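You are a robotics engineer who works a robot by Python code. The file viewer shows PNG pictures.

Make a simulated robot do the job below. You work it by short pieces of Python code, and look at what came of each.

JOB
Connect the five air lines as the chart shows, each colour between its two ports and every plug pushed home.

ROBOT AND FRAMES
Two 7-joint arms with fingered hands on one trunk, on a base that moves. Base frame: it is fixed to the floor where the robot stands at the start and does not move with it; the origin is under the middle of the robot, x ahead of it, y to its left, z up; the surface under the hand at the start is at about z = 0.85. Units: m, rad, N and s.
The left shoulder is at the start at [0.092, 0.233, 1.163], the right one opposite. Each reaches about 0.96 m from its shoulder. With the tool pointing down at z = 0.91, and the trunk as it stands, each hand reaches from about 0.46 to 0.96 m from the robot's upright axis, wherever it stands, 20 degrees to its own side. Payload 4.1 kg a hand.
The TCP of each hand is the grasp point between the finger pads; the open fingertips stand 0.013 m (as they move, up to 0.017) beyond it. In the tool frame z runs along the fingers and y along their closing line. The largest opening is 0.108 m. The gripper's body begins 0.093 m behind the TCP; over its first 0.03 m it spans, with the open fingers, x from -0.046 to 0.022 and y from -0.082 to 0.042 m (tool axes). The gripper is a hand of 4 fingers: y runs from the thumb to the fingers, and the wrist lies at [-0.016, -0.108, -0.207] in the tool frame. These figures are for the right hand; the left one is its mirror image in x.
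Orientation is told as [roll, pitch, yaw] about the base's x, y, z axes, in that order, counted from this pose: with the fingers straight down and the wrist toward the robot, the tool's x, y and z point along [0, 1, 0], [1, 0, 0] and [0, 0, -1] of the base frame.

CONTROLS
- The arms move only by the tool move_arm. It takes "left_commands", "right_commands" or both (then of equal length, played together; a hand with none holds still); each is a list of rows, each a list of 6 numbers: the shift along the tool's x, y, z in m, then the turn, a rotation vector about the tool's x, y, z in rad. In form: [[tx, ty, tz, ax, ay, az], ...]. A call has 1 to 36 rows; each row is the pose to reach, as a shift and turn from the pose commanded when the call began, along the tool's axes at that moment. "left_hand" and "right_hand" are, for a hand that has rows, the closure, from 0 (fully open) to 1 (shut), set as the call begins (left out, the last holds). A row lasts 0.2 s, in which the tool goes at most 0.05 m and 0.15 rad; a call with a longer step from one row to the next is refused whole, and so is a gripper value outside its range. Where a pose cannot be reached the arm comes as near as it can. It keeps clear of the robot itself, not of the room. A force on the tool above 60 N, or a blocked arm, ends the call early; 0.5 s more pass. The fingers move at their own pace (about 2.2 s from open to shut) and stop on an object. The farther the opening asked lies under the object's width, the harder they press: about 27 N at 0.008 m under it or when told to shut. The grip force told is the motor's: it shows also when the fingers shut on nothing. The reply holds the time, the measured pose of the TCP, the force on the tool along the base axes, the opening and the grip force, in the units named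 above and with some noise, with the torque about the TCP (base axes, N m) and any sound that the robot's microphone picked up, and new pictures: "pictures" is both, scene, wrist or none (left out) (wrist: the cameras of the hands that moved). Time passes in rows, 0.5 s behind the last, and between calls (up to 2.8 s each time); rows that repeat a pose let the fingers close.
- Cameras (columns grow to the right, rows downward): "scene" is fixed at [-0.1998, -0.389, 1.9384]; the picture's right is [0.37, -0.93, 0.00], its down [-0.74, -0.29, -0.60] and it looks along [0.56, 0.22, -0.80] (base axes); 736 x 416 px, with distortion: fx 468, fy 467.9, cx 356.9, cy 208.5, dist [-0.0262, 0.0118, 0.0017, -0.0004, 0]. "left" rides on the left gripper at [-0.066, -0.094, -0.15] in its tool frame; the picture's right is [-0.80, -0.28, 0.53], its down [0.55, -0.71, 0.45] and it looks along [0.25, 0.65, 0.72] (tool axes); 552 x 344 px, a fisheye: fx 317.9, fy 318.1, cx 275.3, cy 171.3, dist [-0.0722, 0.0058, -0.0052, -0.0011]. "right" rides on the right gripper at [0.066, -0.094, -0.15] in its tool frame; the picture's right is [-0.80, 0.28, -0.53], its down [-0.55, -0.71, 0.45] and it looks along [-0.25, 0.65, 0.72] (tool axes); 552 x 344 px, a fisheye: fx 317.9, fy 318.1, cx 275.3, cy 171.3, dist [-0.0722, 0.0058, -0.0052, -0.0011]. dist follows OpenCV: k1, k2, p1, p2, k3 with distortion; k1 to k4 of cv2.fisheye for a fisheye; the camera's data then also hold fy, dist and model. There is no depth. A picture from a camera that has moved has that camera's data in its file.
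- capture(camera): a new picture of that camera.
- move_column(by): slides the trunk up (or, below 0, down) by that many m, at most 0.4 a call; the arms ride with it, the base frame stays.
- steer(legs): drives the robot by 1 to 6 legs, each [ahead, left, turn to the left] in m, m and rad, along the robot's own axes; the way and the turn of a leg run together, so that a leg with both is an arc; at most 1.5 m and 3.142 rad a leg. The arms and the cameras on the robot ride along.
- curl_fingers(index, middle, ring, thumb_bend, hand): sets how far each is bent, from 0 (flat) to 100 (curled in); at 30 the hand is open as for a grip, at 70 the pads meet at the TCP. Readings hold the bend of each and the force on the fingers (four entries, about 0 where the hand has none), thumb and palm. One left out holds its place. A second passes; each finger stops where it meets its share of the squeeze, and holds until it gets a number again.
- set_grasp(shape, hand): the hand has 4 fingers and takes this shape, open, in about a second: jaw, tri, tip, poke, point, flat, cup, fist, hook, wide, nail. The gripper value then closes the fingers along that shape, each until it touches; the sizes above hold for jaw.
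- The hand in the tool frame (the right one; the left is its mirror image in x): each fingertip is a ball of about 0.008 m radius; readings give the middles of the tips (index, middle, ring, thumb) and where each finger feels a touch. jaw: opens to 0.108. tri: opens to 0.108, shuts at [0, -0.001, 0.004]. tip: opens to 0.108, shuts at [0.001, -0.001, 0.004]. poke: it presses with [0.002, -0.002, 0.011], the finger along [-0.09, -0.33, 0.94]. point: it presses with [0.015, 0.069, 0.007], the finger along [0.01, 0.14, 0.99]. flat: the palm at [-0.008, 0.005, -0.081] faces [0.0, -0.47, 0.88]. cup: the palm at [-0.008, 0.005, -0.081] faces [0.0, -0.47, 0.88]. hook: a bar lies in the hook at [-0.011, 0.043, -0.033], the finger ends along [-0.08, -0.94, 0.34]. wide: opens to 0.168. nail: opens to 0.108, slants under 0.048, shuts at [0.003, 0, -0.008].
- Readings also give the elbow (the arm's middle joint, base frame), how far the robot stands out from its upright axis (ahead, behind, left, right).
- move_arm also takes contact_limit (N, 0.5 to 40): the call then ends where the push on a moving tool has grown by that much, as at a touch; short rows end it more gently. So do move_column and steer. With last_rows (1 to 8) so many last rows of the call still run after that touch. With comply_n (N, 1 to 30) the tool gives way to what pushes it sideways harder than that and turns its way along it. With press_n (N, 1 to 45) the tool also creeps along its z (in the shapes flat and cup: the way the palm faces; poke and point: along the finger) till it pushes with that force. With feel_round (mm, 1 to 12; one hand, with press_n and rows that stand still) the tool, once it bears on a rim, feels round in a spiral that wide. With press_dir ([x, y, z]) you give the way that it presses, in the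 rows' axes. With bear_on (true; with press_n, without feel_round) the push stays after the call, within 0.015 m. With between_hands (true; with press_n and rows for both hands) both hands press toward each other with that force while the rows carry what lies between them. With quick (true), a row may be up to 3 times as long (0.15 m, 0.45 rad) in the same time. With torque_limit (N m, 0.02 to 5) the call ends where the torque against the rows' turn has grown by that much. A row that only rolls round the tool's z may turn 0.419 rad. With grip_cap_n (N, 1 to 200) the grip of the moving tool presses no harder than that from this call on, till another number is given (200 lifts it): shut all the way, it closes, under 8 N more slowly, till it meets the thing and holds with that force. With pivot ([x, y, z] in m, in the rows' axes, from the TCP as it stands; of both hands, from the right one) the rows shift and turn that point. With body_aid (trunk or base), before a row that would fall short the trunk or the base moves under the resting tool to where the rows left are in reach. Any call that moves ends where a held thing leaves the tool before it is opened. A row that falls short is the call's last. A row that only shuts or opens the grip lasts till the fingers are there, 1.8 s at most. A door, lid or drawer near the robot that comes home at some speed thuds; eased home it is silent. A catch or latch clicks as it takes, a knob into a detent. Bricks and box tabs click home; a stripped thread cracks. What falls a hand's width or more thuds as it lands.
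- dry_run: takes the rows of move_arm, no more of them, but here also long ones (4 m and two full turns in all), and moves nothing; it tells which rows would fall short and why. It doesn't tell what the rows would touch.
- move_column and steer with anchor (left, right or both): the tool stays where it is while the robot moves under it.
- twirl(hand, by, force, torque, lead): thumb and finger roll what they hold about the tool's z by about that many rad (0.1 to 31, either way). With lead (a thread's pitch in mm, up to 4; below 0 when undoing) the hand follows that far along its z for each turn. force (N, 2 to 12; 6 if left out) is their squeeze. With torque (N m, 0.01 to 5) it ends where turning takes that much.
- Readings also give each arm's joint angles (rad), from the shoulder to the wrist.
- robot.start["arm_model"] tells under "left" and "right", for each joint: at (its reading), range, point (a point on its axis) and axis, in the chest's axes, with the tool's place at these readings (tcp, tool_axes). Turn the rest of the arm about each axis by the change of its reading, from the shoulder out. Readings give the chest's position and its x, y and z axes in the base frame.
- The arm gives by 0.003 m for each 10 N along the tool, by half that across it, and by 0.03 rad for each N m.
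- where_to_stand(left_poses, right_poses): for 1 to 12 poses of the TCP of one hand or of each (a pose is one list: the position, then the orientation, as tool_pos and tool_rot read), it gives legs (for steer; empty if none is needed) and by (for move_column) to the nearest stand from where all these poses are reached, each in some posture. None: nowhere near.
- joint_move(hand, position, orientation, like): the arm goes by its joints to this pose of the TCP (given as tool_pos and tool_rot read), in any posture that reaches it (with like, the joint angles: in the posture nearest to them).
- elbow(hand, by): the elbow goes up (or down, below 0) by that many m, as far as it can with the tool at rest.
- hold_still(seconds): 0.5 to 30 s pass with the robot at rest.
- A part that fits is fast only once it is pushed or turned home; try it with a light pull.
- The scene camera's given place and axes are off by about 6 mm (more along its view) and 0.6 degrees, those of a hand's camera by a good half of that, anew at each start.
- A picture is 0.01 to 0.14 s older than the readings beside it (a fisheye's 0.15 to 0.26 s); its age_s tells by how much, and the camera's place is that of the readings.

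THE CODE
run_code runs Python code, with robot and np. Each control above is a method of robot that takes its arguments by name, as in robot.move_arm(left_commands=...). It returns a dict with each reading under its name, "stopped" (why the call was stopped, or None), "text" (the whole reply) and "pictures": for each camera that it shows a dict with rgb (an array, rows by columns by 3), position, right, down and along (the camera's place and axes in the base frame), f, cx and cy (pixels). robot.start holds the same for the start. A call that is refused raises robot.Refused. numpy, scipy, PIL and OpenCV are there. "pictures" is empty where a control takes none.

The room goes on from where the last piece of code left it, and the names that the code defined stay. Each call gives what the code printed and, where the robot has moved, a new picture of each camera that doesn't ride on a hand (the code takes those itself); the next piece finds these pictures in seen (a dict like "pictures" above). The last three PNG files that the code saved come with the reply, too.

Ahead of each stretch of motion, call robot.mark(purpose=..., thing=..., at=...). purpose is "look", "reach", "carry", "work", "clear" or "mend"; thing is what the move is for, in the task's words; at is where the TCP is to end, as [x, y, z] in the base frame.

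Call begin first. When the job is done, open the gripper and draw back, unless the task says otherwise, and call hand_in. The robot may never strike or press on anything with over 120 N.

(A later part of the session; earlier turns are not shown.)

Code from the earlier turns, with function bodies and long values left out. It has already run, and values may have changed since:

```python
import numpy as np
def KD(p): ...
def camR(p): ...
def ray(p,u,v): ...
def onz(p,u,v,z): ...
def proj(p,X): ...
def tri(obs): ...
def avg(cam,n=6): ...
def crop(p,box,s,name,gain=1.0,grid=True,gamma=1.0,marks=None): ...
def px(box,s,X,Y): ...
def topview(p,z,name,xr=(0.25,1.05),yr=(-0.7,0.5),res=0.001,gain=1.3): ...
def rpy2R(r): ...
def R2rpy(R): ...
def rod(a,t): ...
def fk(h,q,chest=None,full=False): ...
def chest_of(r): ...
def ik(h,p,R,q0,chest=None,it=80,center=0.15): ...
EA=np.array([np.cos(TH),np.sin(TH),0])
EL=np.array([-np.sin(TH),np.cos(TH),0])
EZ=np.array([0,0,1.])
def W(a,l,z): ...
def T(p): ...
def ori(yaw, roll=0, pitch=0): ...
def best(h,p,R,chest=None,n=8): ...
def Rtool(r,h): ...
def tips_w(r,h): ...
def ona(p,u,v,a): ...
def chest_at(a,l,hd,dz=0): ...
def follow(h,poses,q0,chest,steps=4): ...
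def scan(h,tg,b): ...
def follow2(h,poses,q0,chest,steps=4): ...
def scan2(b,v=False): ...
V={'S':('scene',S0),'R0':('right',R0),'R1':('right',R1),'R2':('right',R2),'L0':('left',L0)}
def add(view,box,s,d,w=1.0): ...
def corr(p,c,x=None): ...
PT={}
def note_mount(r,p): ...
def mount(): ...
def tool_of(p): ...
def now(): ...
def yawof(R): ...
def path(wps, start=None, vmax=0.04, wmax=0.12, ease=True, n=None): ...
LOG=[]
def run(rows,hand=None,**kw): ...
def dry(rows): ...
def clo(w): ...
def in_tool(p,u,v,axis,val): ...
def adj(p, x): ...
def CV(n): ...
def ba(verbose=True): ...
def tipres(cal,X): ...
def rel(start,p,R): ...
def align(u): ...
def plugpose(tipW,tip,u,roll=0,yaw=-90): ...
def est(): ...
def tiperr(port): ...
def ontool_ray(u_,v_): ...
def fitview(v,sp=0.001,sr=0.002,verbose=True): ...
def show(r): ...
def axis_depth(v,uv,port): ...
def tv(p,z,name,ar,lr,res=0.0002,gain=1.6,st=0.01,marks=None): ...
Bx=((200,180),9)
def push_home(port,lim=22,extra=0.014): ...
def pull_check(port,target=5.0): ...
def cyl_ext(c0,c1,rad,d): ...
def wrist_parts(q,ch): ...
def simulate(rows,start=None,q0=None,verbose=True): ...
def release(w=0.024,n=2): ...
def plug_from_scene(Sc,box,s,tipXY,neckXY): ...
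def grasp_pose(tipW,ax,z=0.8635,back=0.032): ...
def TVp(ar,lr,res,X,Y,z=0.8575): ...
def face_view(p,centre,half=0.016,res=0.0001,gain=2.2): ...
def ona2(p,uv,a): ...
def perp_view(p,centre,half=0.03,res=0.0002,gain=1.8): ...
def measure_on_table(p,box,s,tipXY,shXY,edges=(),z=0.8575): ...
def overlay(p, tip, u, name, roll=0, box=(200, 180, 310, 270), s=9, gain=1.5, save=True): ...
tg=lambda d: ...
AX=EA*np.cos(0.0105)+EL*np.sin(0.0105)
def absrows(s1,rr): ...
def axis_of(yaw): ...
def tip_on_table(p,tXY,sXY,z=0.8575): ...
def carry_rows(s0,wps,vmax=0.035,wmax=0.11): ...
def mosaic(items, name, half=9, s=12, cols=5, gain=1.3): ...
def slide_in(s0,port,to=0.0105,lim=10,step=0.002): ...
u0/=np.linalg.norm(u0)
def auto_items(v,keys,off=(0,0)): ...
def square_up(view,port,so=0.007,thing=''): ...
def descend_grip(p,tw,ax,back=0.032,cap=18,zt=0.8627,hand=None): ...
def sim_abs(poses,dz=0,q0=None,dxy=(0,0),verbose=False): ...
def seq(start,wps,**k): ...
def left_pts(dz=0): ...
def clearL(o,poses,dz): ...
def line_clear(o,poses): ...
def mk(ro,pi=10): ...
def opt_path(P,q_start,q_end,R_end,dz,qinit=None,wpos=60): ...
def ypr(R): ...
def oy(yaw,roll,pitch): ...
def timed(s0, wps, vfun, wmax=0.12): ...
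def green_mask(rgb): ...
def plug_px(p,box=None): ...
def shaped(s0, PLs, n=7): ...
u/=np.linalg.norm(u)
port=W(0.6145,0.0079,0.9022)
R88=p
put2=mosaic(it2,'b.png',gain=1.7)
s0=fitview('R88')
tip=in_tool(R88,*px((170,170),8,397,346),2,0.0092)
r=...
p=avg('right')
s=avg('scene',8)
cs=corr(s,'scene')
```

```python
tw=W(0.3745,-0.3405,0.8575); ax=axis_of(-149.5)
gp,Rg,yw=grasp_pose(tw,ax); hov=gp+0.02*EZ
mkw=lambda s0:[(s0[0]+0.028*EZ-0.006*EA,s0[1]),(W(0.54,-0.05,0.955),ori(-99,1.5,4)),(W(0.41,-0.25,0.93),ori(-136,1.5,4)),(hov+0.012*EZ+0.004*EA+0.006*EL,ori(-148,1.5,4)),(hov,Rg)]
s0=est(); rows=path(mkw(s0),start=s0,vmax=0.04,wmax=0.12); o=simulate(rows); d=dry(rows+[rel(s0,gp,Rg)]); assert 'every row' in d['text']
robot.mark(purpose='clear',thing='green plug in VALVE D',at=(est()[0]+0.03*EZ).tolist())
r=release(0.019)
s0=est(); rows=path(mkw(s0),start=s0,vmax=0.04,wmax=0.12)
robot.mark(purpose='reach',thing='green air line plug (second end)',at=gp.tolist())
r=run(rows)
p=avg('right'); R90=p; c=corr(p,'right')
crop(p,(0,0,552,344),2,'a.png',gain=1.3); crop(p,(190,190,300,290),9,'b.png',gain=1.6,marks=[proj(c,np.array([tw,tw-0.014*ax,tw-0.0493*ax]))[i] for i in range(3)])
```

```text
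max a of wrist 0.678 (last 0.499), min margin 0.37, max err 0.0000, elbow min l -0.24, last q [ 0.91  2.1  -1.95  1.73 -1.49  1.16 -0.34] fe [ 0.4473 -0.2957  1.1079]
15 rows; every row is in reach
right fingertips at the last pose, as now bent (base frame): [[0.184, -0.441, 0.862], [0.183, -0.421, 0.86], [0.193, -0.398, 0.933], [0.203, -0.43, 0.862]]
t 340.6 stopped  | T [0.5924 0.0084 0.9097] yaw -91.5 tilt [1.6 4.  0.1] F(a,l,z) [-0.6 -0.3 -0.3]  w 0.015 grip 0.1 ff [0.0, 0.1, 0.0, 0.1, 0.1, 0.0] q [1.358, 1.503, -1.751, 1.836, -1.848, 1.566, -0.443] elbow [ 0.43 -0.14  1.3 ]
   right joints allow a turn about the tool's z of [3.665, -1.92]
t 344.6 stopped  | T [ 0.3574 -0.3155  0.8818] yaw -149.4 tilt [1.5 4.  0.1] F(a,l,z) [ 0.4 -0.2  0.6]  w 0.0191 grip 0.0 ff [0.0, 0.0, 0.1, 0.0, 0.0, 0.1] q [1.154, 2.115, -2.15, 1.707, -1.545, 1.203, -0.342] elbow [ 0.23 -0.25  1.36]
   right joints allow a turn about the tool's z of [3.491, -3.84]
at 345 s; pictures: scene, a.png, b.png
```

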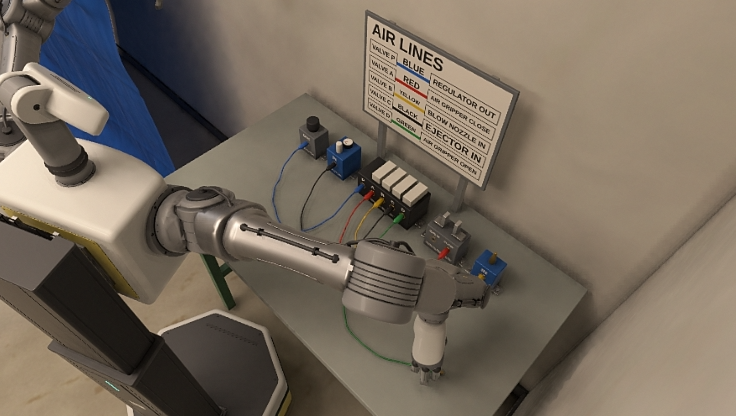

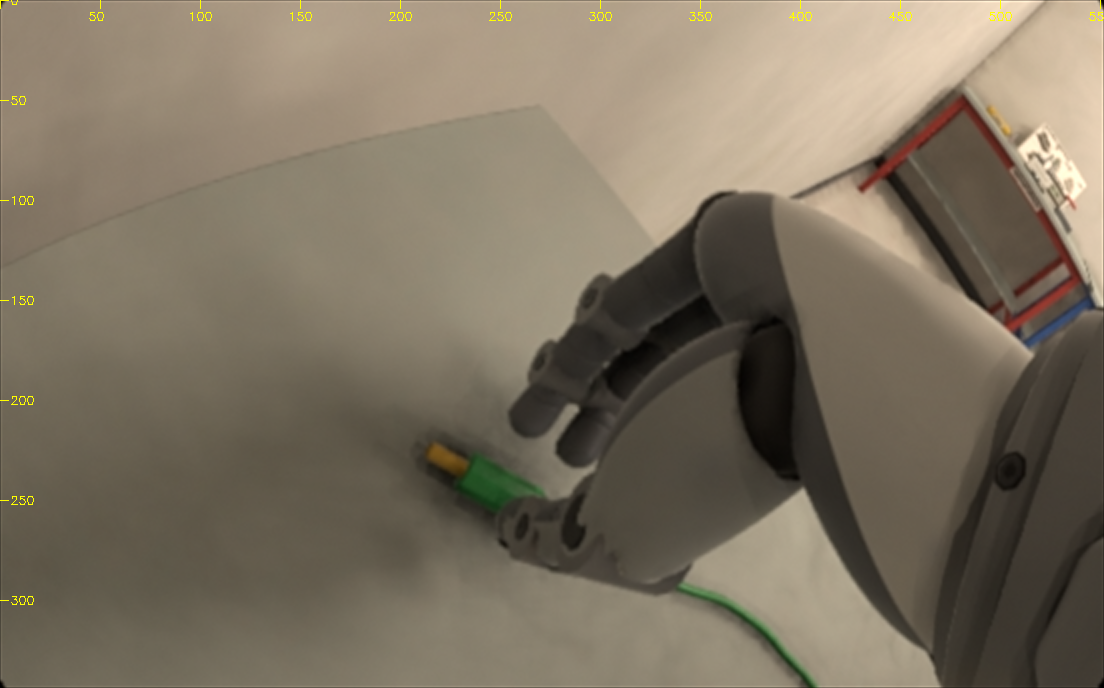

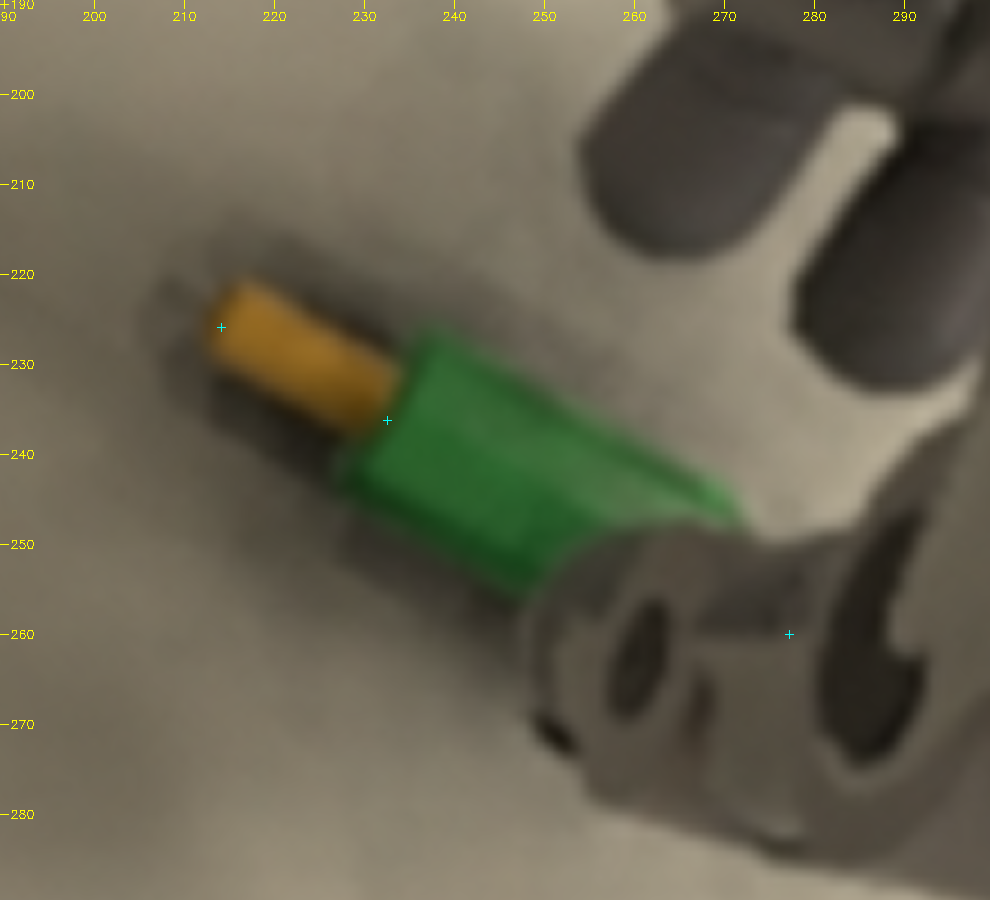

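```python
tw,ax=measure_on_table(R90,(190,190),9,(220,312),(385,406),edges=[((437,325),(725,482)),((335,487),(520,600))])
print(T(tw))
r=descend_grip(R90,tw,ax,hand=clo(0.0235))
p=avg('right'); R91=p; crop(p,(200,180,310,270),9,'b.png',gain=1.9)
```

```text
stem 0.014 yaws [np.float64(-149.8), np.float64(-149.3), np.float64(-153.1)]
[ 0.3739 -0.3415  0.8575]
grasp [ 0.3572 -0.3137  0.8635] -150.24345940906485 shift [  1.1814   1.3175 -18.6457]
t 346.7 stopped  | T [ 0.3581 -0.3115  0.8643] yaw -150.4 tilt [1.4 4.  0. ] F(a,l,z) [-0.2 -0.2  0.3]  w 0.0232 grip 0.1 ff [0.0, 0.6, 0.0, 0.1, 0.1, 0.0] q [1.134, 2.061, -2.187, 1.684, -1.513, 1.148, -0.316] elbow [ 0.24 -0.24  1.35]
   right_touch [None, [-0.0133, 0.0172, 0.0128], None, None]
   right joints allow a turn about the tool's z of [3.491, -3.84]
t 347.4 stopped  | T [ 0.3578 -0.3118  0.8644] yaw -150.4 tilt [1.3 3.7 0. ] F(a,l,z) [-0.1 -0.9  3.3] ('mean', array([ 0.02, -0.09,  2.3 ])) w 0.0229 grip 0.0 ff [0.0, 3.6, 0.0, 0.0, 0.0, 0.0] q [1.133, 2.061, -2.187, 1.682, -1.513, 1.148, -0.318] elbow [ 0.24 -0.24  1.35]
   right_touch [None, [-0.0138, 0.017, 0.0132], None, None]
   right joints allow a turn about the tool's z of [3.491, -3.84]
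t 348.9 stopped  | T [ 0.3578 -0.3121  0.8624] yaw -150.5 tilt [1.3 4.  0. ] F(a,l,z) [-0.6 -0.5  2.6] ('mean', array([-0.09, -0.18,  1.87])) w 0.0102 grip 17.7 ff [8.6, 7.4, 0.0, 0.0, 15.7, 0.1] q [1.131, 2.058, -2.189, 1.681, -1.511, 1.143, -0.316] elbow [ 0.25 -0.25  1.35]
   right_touch [[0.0081, 0.0065, 0.0037], [-0.0088, 0.0067, 0.0052], None, [0.0005, -0.0077, 0.0035]]
   right joints allow a turn about the tool's z of [3.491, -3.84]
[[0.0092, 0.0112, 0.0042], [-0.0103, 0.0108, 0.003], [-0.0271, -0.0072, -0.0655], [-0.0002, -0.0129, 0.0037]]
at 349 s; pictures: scene, b.png
```

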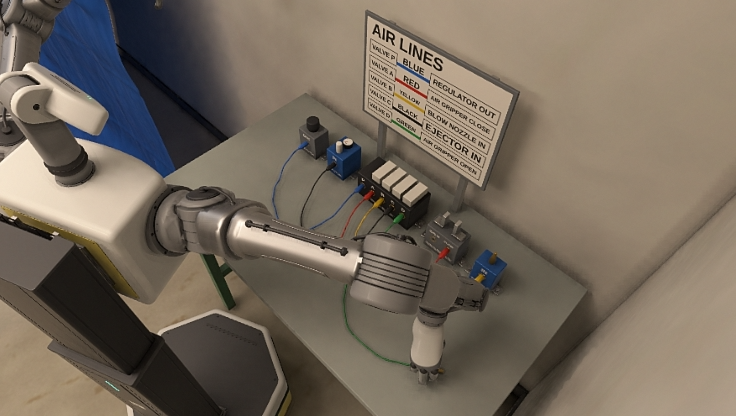

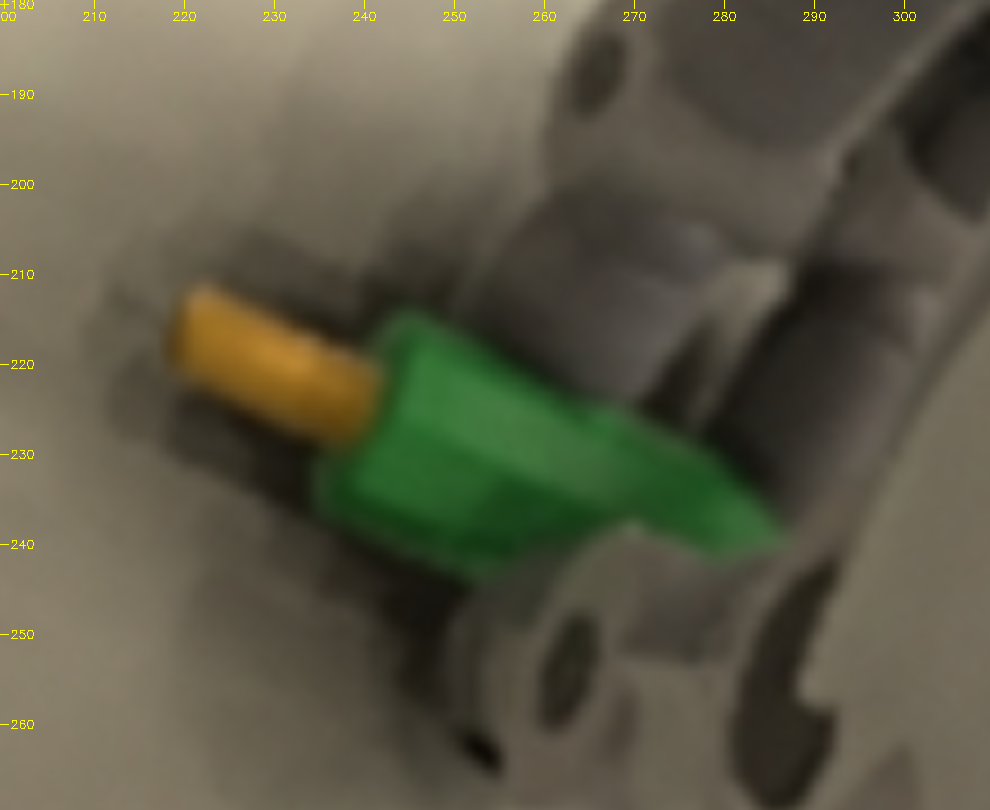

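```python
tip,u=tip_on_table(R91,(183,320),(360,410))
port=PT['OPEN'].copy(); s0=est()
pe,Re=plugpose(port-0.055*EA,tip+[0,-0.0005,0.001],u0,roll=1.5,yaw=-79)
wps=[(s0[0]+0.022*EZ+0.003*EA,ori(-149,1.5,4)),(W(0.405,-0.245,0.95),ori(-122,1.5,4)),(W(0.485,-0.135,0.96),ori(-90,1.5,4)),(W(0.522,-0.111,0.93),ori(-80,1.5,4)),(pe,Re)]
rows=carry_rows(s0,wps); o=simulate(rows); d=dry(rows)
assert 'every row' in d['text']
robot.mark(purpose='carry',thing='green air line plug to AIR GRIPPER OPEN',at=pe.tolist())
r=run(rows); print(r['right_fingertips'])
p=avg('right'); R92=p; V['R92']=('right',p); c=corr(p,'right')
crop(p,(0,0,552,344),2,'a.png',gain=1.5,marks=[proj(c,PT[k][None])[0] for k in ('OPEN','CLOSE','D','NOZ')]); overlay(p,tip,u,'b.png',gain=1.8)
```

```text
tip [ 0.033  -0.0036  0.0083] sh [ 0.0195 -0.0029  0.0073] len 0.01351805621246556 u [ 0.9961 -0.0533  0.0704] dz -2.4820602687603e-06
max a of wrist 0.589 (last 0.589), min margin 0.36, max err 0.0000, elbow min l -0.24, last q [ 0.93  1.87 -1.45  2.05 -2.07  1.35 -0.7 ] fe [ 0.5298 -0.0422  1.1457]
17 rows; every row is in reach
right fingertips at the last pose, as now bent (base frame): [[0.443, -0.329, 0.905], [0.425, -0.325, 0.904], [0.407, -0.304, 0.971], [0.44, -0.304, 0.906]]
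t 352.8 stopped  | T [ 0.5257 -0.1108  0.9075] yaw -79.6 tilt [1.5 4.6 0.1] F(a,l,z) [-0.1 -0.5 -0.9]  w 0.0101 grip 18.4 ff [8.3, 6.4, 0.1, 0.1, 13.9, 0.1] q [1.162, 1.869, -1.7, 2.073, -2.084, 1.353, -0.661] elbow [ 0.32 -0.22  1.34]
   right_touch [[0.0076, 0.0064, 0.0038], [-0.0072, 0.0065, 0.0052], None, [0.0006, -0.0083, 0.0038]]
   right joints allow a turn about the tool's z of [4.189, -3.491]
[[0.0092, 0.0112, 0.0042], [-0.0103, 0.0108, 0.003], [-0.0263, -0.0038, -0.071], [-0.0002, -0.0129, 0.0037]]
at 353 s; pictures: scene, a.png, b.png
```

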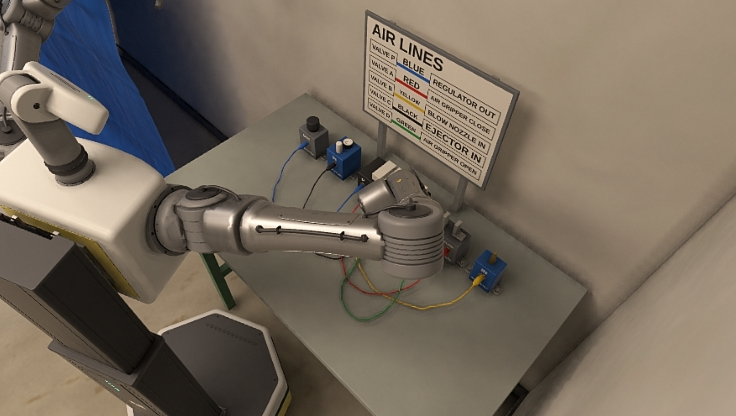

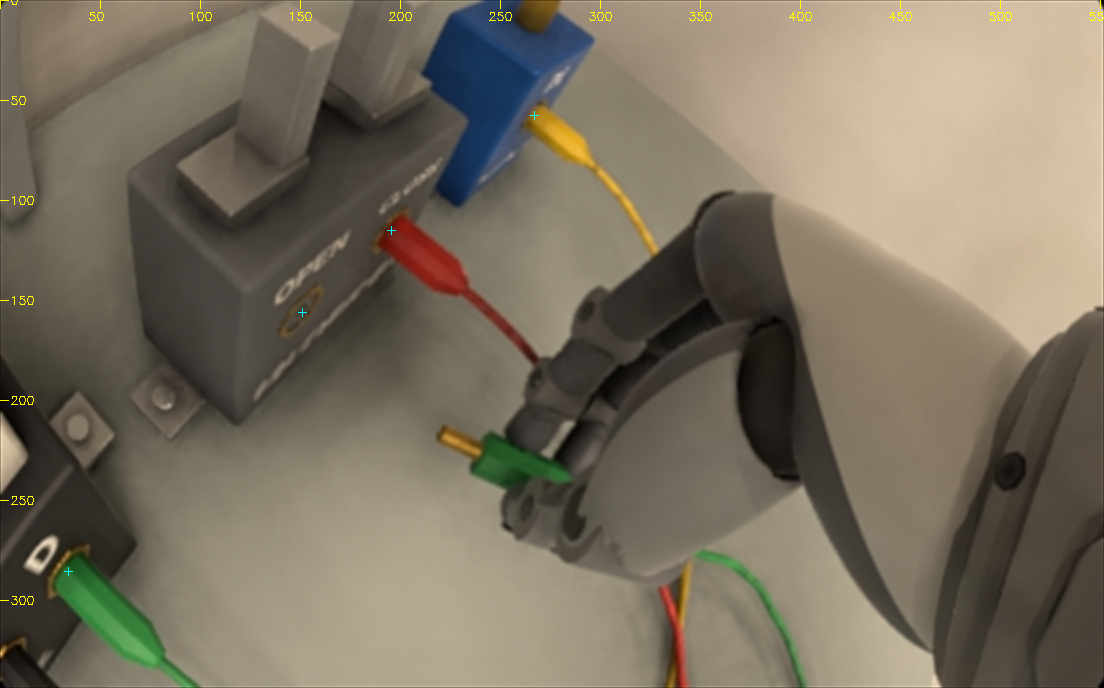

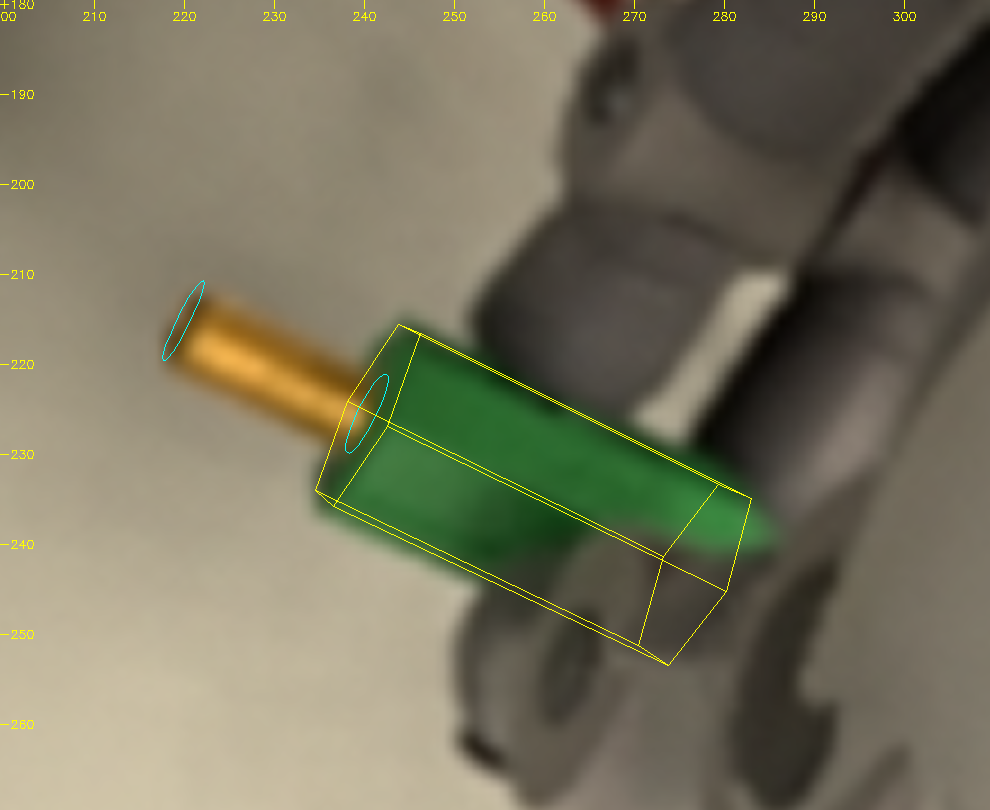

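```python
it=auto_items('R92',['OPEN','CLOSE','D'])
put1=mosaic(it,'a.png',half=18,s=9,cols=3,gain=2.2)
it2=auto_items('R92',['gBFL','gTFL','gTFR','s1FL','s1BL','j1FL','bolt7','b7a','vBFR','nTFR'])
put2=mosaic(it2,'b.png',gain=1.9)
crop(R92,(175,35,315,160),7,'c.png',gain=2.0)
```

```text
at 353 s; pictures: a.png, b.png, c.png
```

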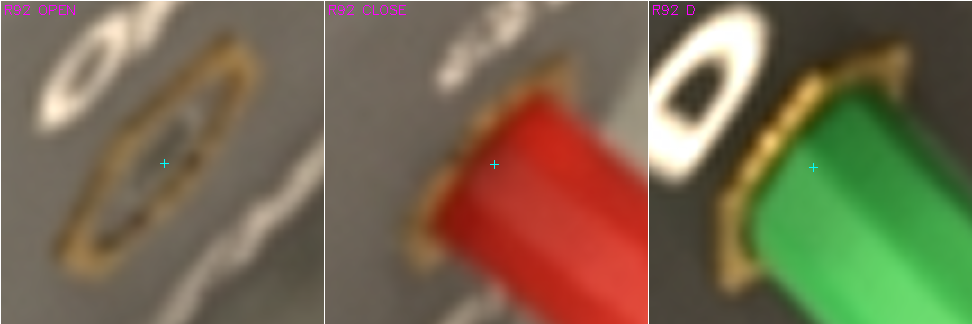

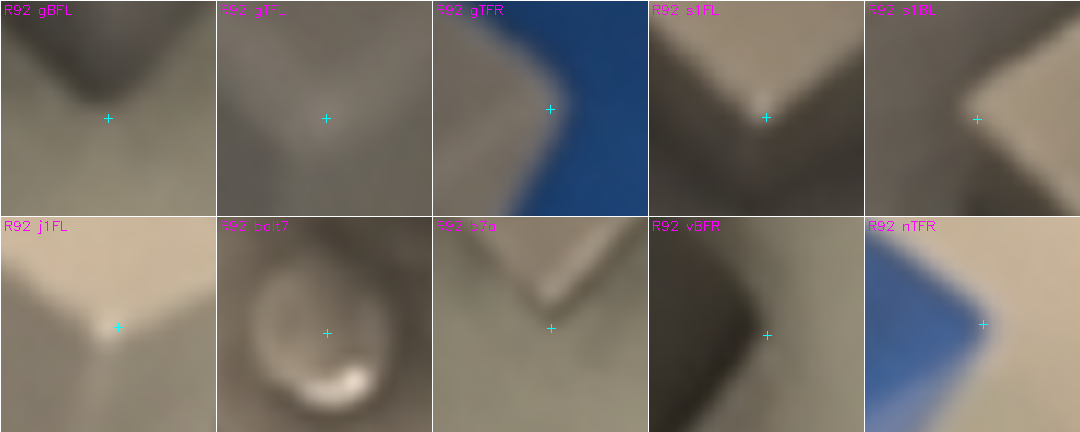

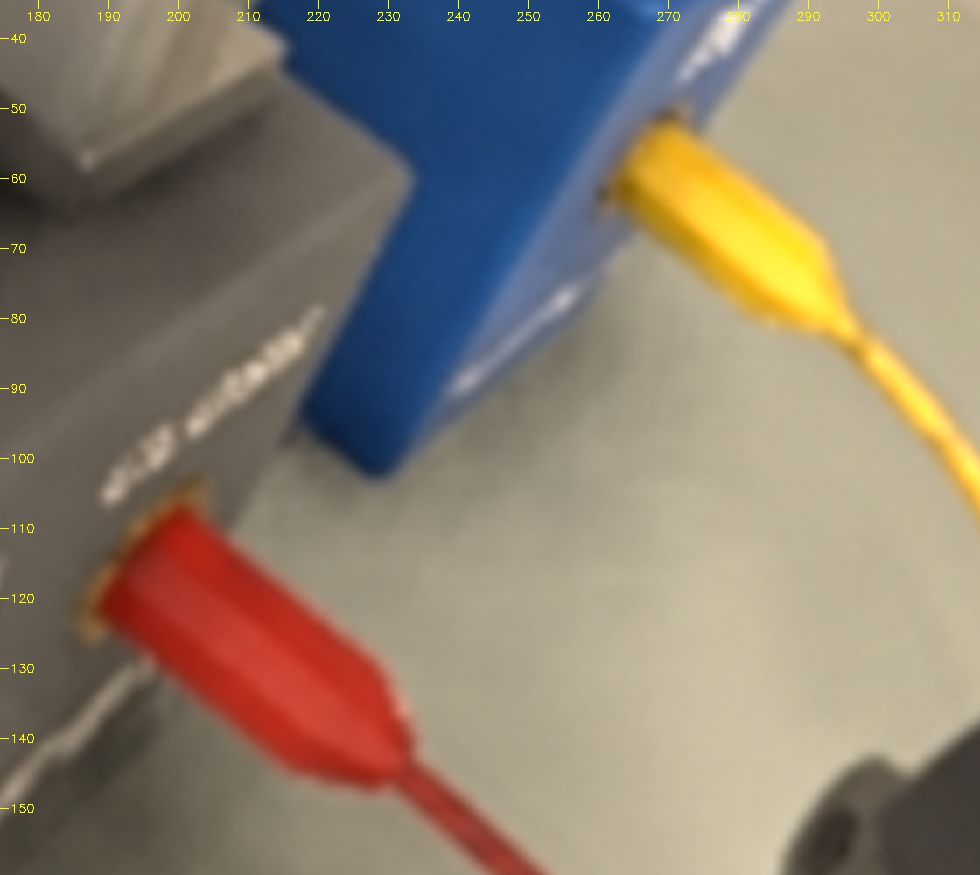

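```python
put1([(159,156),(492,162),(815,168)],1.0)
put2([(97,110),(322,118),(547,103),(760,107),(975,108),(106,328),(320,328),(548,320),(766,328),(980,323)],0.7)
s0=fitview('R92'); print('neck of red stands out',axis_depth('R92',px((175,35),7,405,775),PT['CLOSE']),'yellow',axis_depth('R92',px((175,35),7,848,338),PT['NOZ']))
tip=in_tool(R92,*px(*Bx,184,328),2,0.0088); sh=in_tool(R92,*px(*Bx,360,414),2,0.0077); print(tip,sh)
u=(tip-sh)/np.linalg.norm(tip-sh); u[1]=-0.05; u/=np.linalg.norm(u); print(u)
port=PT['OPEN'].copy(); print(T(port))
r=square_up('R92',port,thing='green air line plug to AIR GRIPPER OPEN')
p=avg('right'); R93=p; V['R93']=('right',p); c=corr(p,'right')
overlay(p,tip,u,'a.png',box=(170,170,290,280),s=8,gain=1.9)
it2=auto_items('R93',['gBFL','gTFL','gTFR','s1FL','s1BL','j1FL','j1FR','j2FL','bolt7','b7a'])
put2=mosaic(it2,'b.png',gain=1.9)
```

```text
R92 dv [-0.4  0.1 -0. ] [ 0.0009  0.0002 -0.0009] rms 0.25
neck of red stands out (np.float64(0.03485953651548312), np.float64(0.00024874749920772383)) yellow (np.float64(0.037830902510135676), np.float64(0.0024700854421828475))
[ 0.0326 -0.0038  0.0088] [ 0.0193 -0.0029  0.0077]
[ 0.9953 -0.05    0.0825]
[ 0.6153 -0.1021  0.9022]
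max a of wrist 0.656 (last 0.656), min margin 0.47, max err 0.0000, elbow min l -0.22, last q [ 1.15  1.74 -1.63  1.85 -1.94  1.45 -0.61] fe [ 0.5967 -0.0334  1.1419]
t 354.3 stopped  | T [ 0.576  -0.1052  0.9069] yaw -92.0 tilt [1.7 4.9 0.1] F(a,l,z) [-0.2 -0.3 -0.1]  w 0.0081 grip 18.0 ff [7.5, 6.2, 0.0, 0.1, 13.1, 0.0] q [1.257, 1.742, -1.756, 1.855, -1.936, 1.419, -0.6] elbow [ 0.36 -0.2   1.32]
   right_touch [[0.0085, 0.0048, 0.0056], [-0.0079, 0.0057, 0.004], None, [0.001, -0.0076, 0.0049]]
   right joints allow a turn about the tool's z of [3.84, -1.745]
[-6.5 -0.  -1.6]
[[0.0097, 0.0103, 0.0038], [-0.0103, 0.0108, 0.003], [-0.0263, -0.0038, -0.071], [-0.0002, -0.0129, 0.0037]]
at 354 s; pictures: scene, a.png, b.png
```

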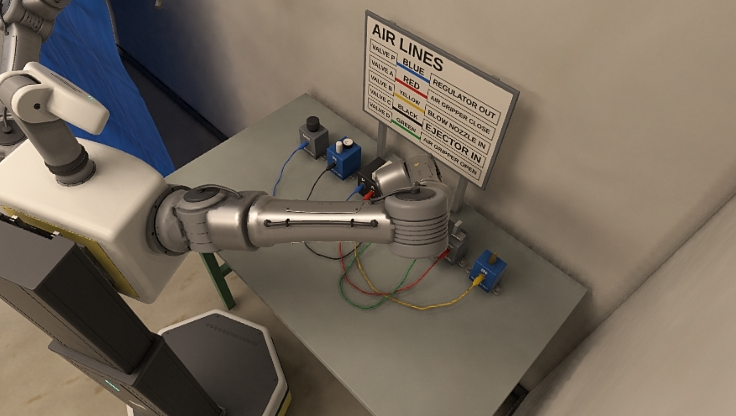

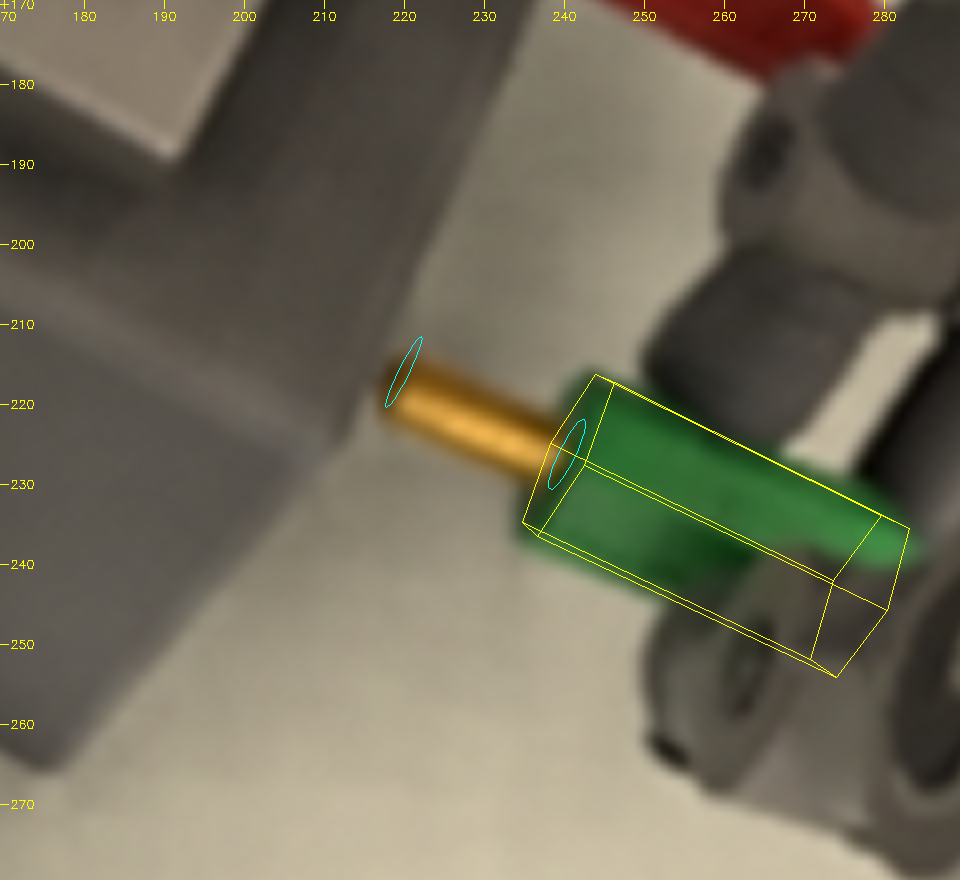

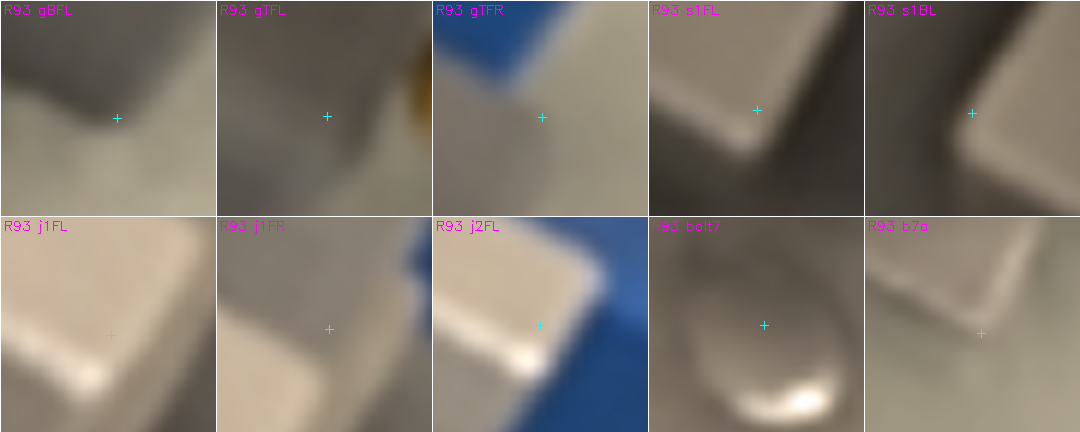

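```python
put2([(112,132),(318,140),(528,130),(745,140),(968,143),(88,378),(305,380),(526,360),(766,340),(985,338)],0.7)
s0=fitview('R93')
tip=in_tool(R93,*px((170,170),8,394,384),2,0.009); print(tip)
print(T(s0[0]+s0[1]@tip-port)*1000, tiperr(port), T(s0[0]), T(now()[0]))
```

```text
R93 dv [ 0.2 -0.3  1.6] [ 0.0009 -0.001  -0.0006] rms 0.24
[ 0.0328 -0.005   0.009 ]
[-6.5589  1.2575 -0.5639] [-6.2  1.2 -1.8] [ 0.5752 -0.1049  0.9077] [ 0.575  -0.1047  0.9061]
at 354 s; pictures: none, as the robot has not moved
```

```python
s0=(0.8*s0[0]+0.2*est()[0],s0[1])
robot.mark(purpose='work',thing='push green plug into AIR GRIPPER OPEN',at=(port+0.015*AX-s0[1]@tip).tolist())
r=slide_in(s0,port,step=0.0018)
p=avg('right'); overlay(p,tip,u,'b.png',box=(170,170,310,290),s=7,gain=1.9)
```

```text
t 356.8 stopped  | T [ 0.5897 -0.1062  0.9082] yaw -91.7 tilt [1.7 4.4 0.1] F(a,l,z) [-9.1  0.5  0. ]  w 0.0089 grip 17.7 ff [7.6, 6.9, 0.0, 0.0, 13.9, 0.1] q [1.258, 1.719, -1.744, 1.799, -1.92, 1.421, -0.641] elbow [ 0.37 -0.19  1.32]
   right_touch [[0.0081, 0.0047, 0.0052], [-0.0084, 0.0053, 0.0031], None, [0.001, -0.0083, 0.0052]]
   right joints allow a turn about the tool's z of [3.84, -1.745]
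tip [8.  0.5 0. ] [[0.0088, 0.0099, 0.0041], [-0.0103, 0.0108, 0.003], [-0.0263, -0.0038, -0.071], [0.0001, -0.0134, 0.0031]]
at 357 s; pictures: scene, b.png
```

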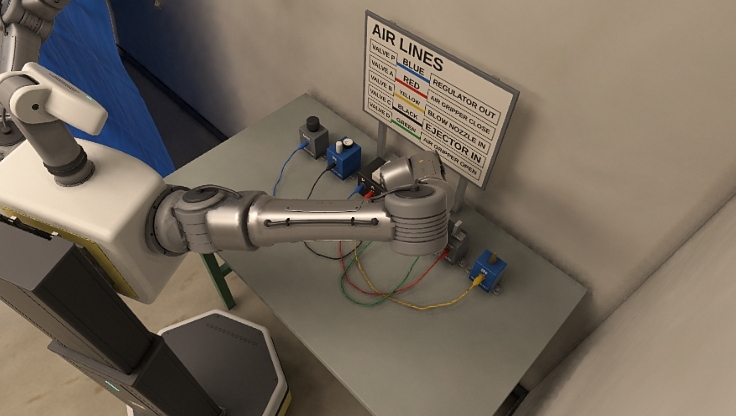

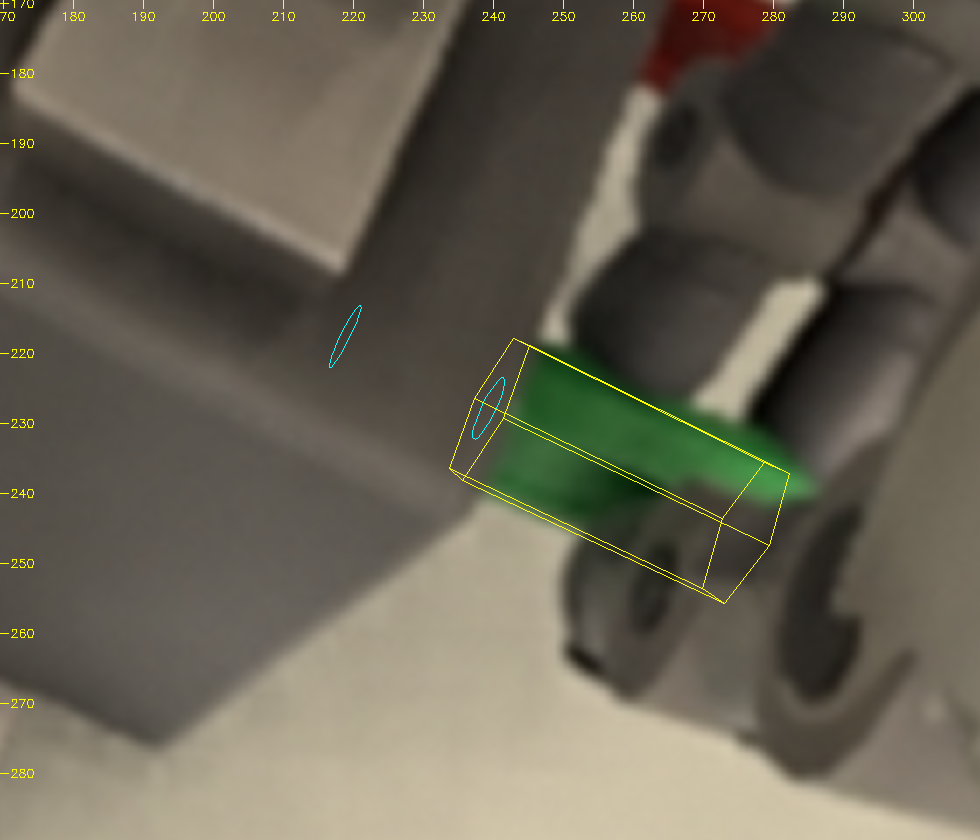

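```python
r=push_home(port,extra=0.0145); print(r['right_fingertips'])
if r.get('heard')=='snap':
    robot.mark(purpose='work',thing='light pull on green plug in AIR GRIPPER OPEN',at=(est()[0]-0.003*EA).tolist())
    r=pull_check(port,6)
p=avg('right'); overlay(p,tip,u,'c.png',box=(170,170,310,290),s=6,gain=1.9)
```

```text
t 359.1 stopped  | T [ 0.5973 -0.1072  0.9108] yaw -92.3 tilt [1.5 4.1 0.1] F(a,l,z) [-27.2  -1.4   2.5]  w 0.005 grip 26.1 ff [16.0, 11.5, 0.1, 0.0, 22.2, 0.0] q [1.257, 1.696, -1.738, 1.754, -1.904, 1.428, -0.665] elbow [ 0.38 -0.19  1.31]
   right_touch [[0.01, 0.0019, 0.0051], [-0.0069, 0.0038, 0.004], None, [-0.001, -0.0091, 0.0054]]
   right joints allow a turn about the tool's z of [3.84, -1.571]
   heard snap
tip [15.7 -0.6  1.7] heard snap
[[0.0116, 0.0069, 0.0024], [-0.007, 0.0088, 0.0025], [-0.0263, -0.0038, -0.071], [0.0001, -0.0134, 0.0031]]
t 360.8 stopped  | T [ 0.596  -0.1063  0.9109] yaw -91.9 tilt [1.8 5.  0.1] F(a,l,z) [9.7 1.6 1.9] ('mean', array([8.52, 0.95, 2.03])) w 0.0065 grip 26.3 ff [12.4, 7.7, 0.0, 0.0, 19.6, 0.0] q [1.251, 1.721, -1.731, 1.798, -1.925, 1.417, -0.637] elbow [ 0.37 -0.19  1.32]
   right_touch [[0.0087, 0.0034, 0.0054], [-0.0081, 0.0037, 0.0046], None, [0.0002, -0.009, 0.0049]]
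   right joints allow a turn about the tool's z of [3.84, -1.745]
tip [14.3  0.2  2.2]
at 361 s; pictures: scene, c.png
```

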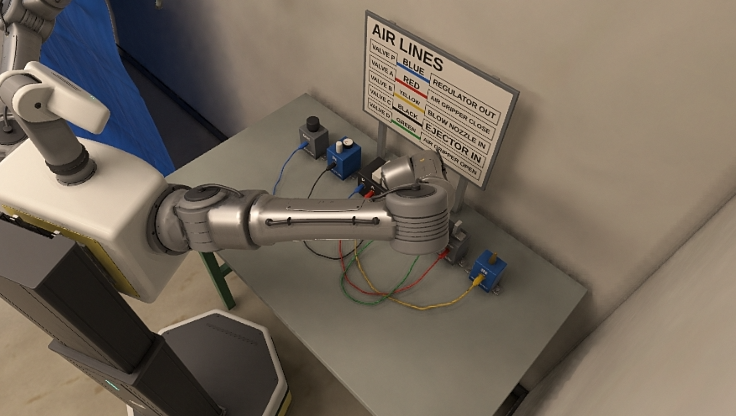

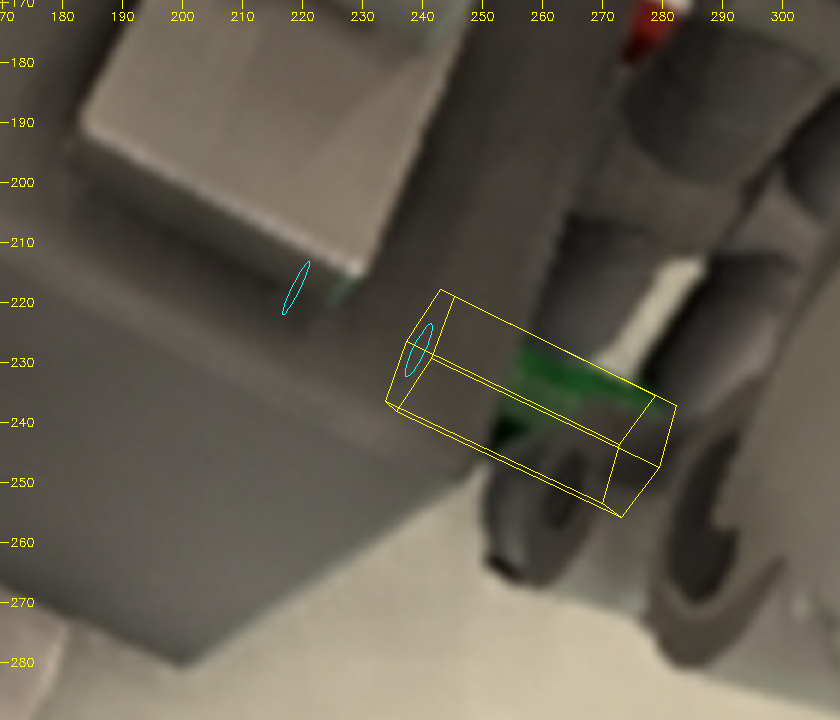

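```python
fin=(W(0.42,-0.26,1.05),ori(-60,0,0))
robot.mark(purpose='clear',thing='green plug in AIR GRIPPER OPEN; draw back from the finished air lines',at=fin[0].tolist())
f=T(LOG[-1]['right_wrist_force'])[0]; s0=est(); b=s0[0]+f/2150*EA*0.6
r=run([rel(s0,b,s0[1])]*3+[rel(s0,b-0.003*EA+0.006*EZ,s0[1]),rel(s0,b-0.009*EA+0.022*EZ,s0[1]),rel(s0,b-0.018*EA+0.045*EZ,s0[1])],clo(0.022))
s0=est()
rows=path([(W(0.52,-0.15,1.01),ori(-82,1,2)),fin],start=s0,vmax=0.035); d=dry(rows); assert 'every row' in d['text']
r=run(rows,0.0)
s=avg('scene',12); crop(s,(255,95,525,335),4,'a.png',gain=1.5)
p=avg('right'); R94=p; crop(p,(0,0,552,344),2,'b.png',gain=1.4)
s0c=robot.start['pictures']['scene']; crop(s0c,(255,95,525,335),4,'c.png',gain=1.5)
```

```text
t 362.5 stopped  | T [ 0.5758 -0.1068  0.9543] yaw -92.0 tilt [1.7 4.8 0.1] F(a,l,z) [ 0.3 -0.7 -0.1]  w 0.0238 grip 0.0 ff [0.0, 0.0, 0.0, 0.0, 0.0, 0.0] q [1.302, 1.813, -1.682, 1.887, -1.899, 1.515, -0.675] elbow [ 0.34 -0.21  1.33]
   right joints allow a turn about the tool's z of [6.283, -1.571]
10 rows; every row is in reach
right fingertips at the last pose, as now bent (base frame): [[0.291, -0.426, 1.046], [0.272, -0.429, 1.046], [0.252, -0.404, 1.11], [0.276, -0.389, 1.047]]
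t 367.3 stopped  | T [ 0.4214 -0.2604  1.0486] yaw -60.3 tilt [-0.2 -0.1  0. ] F(a,l,z) [0.2 0.6 0. ]  w 0.1042 grip 0.0 ff [0.0, 0.0, 0.0, 0.0, 0.0, 0.0] q [-0.993, 1.063, 1.265, 2.121, -2.194, 1.721, -1.972] elbow [ 0.05 -0.28  1.18]
   right joints allow a turn about the tool's z of [0.873, -0.698]
at 367 s; pictures: scene, a.png, b.png, c.png
```

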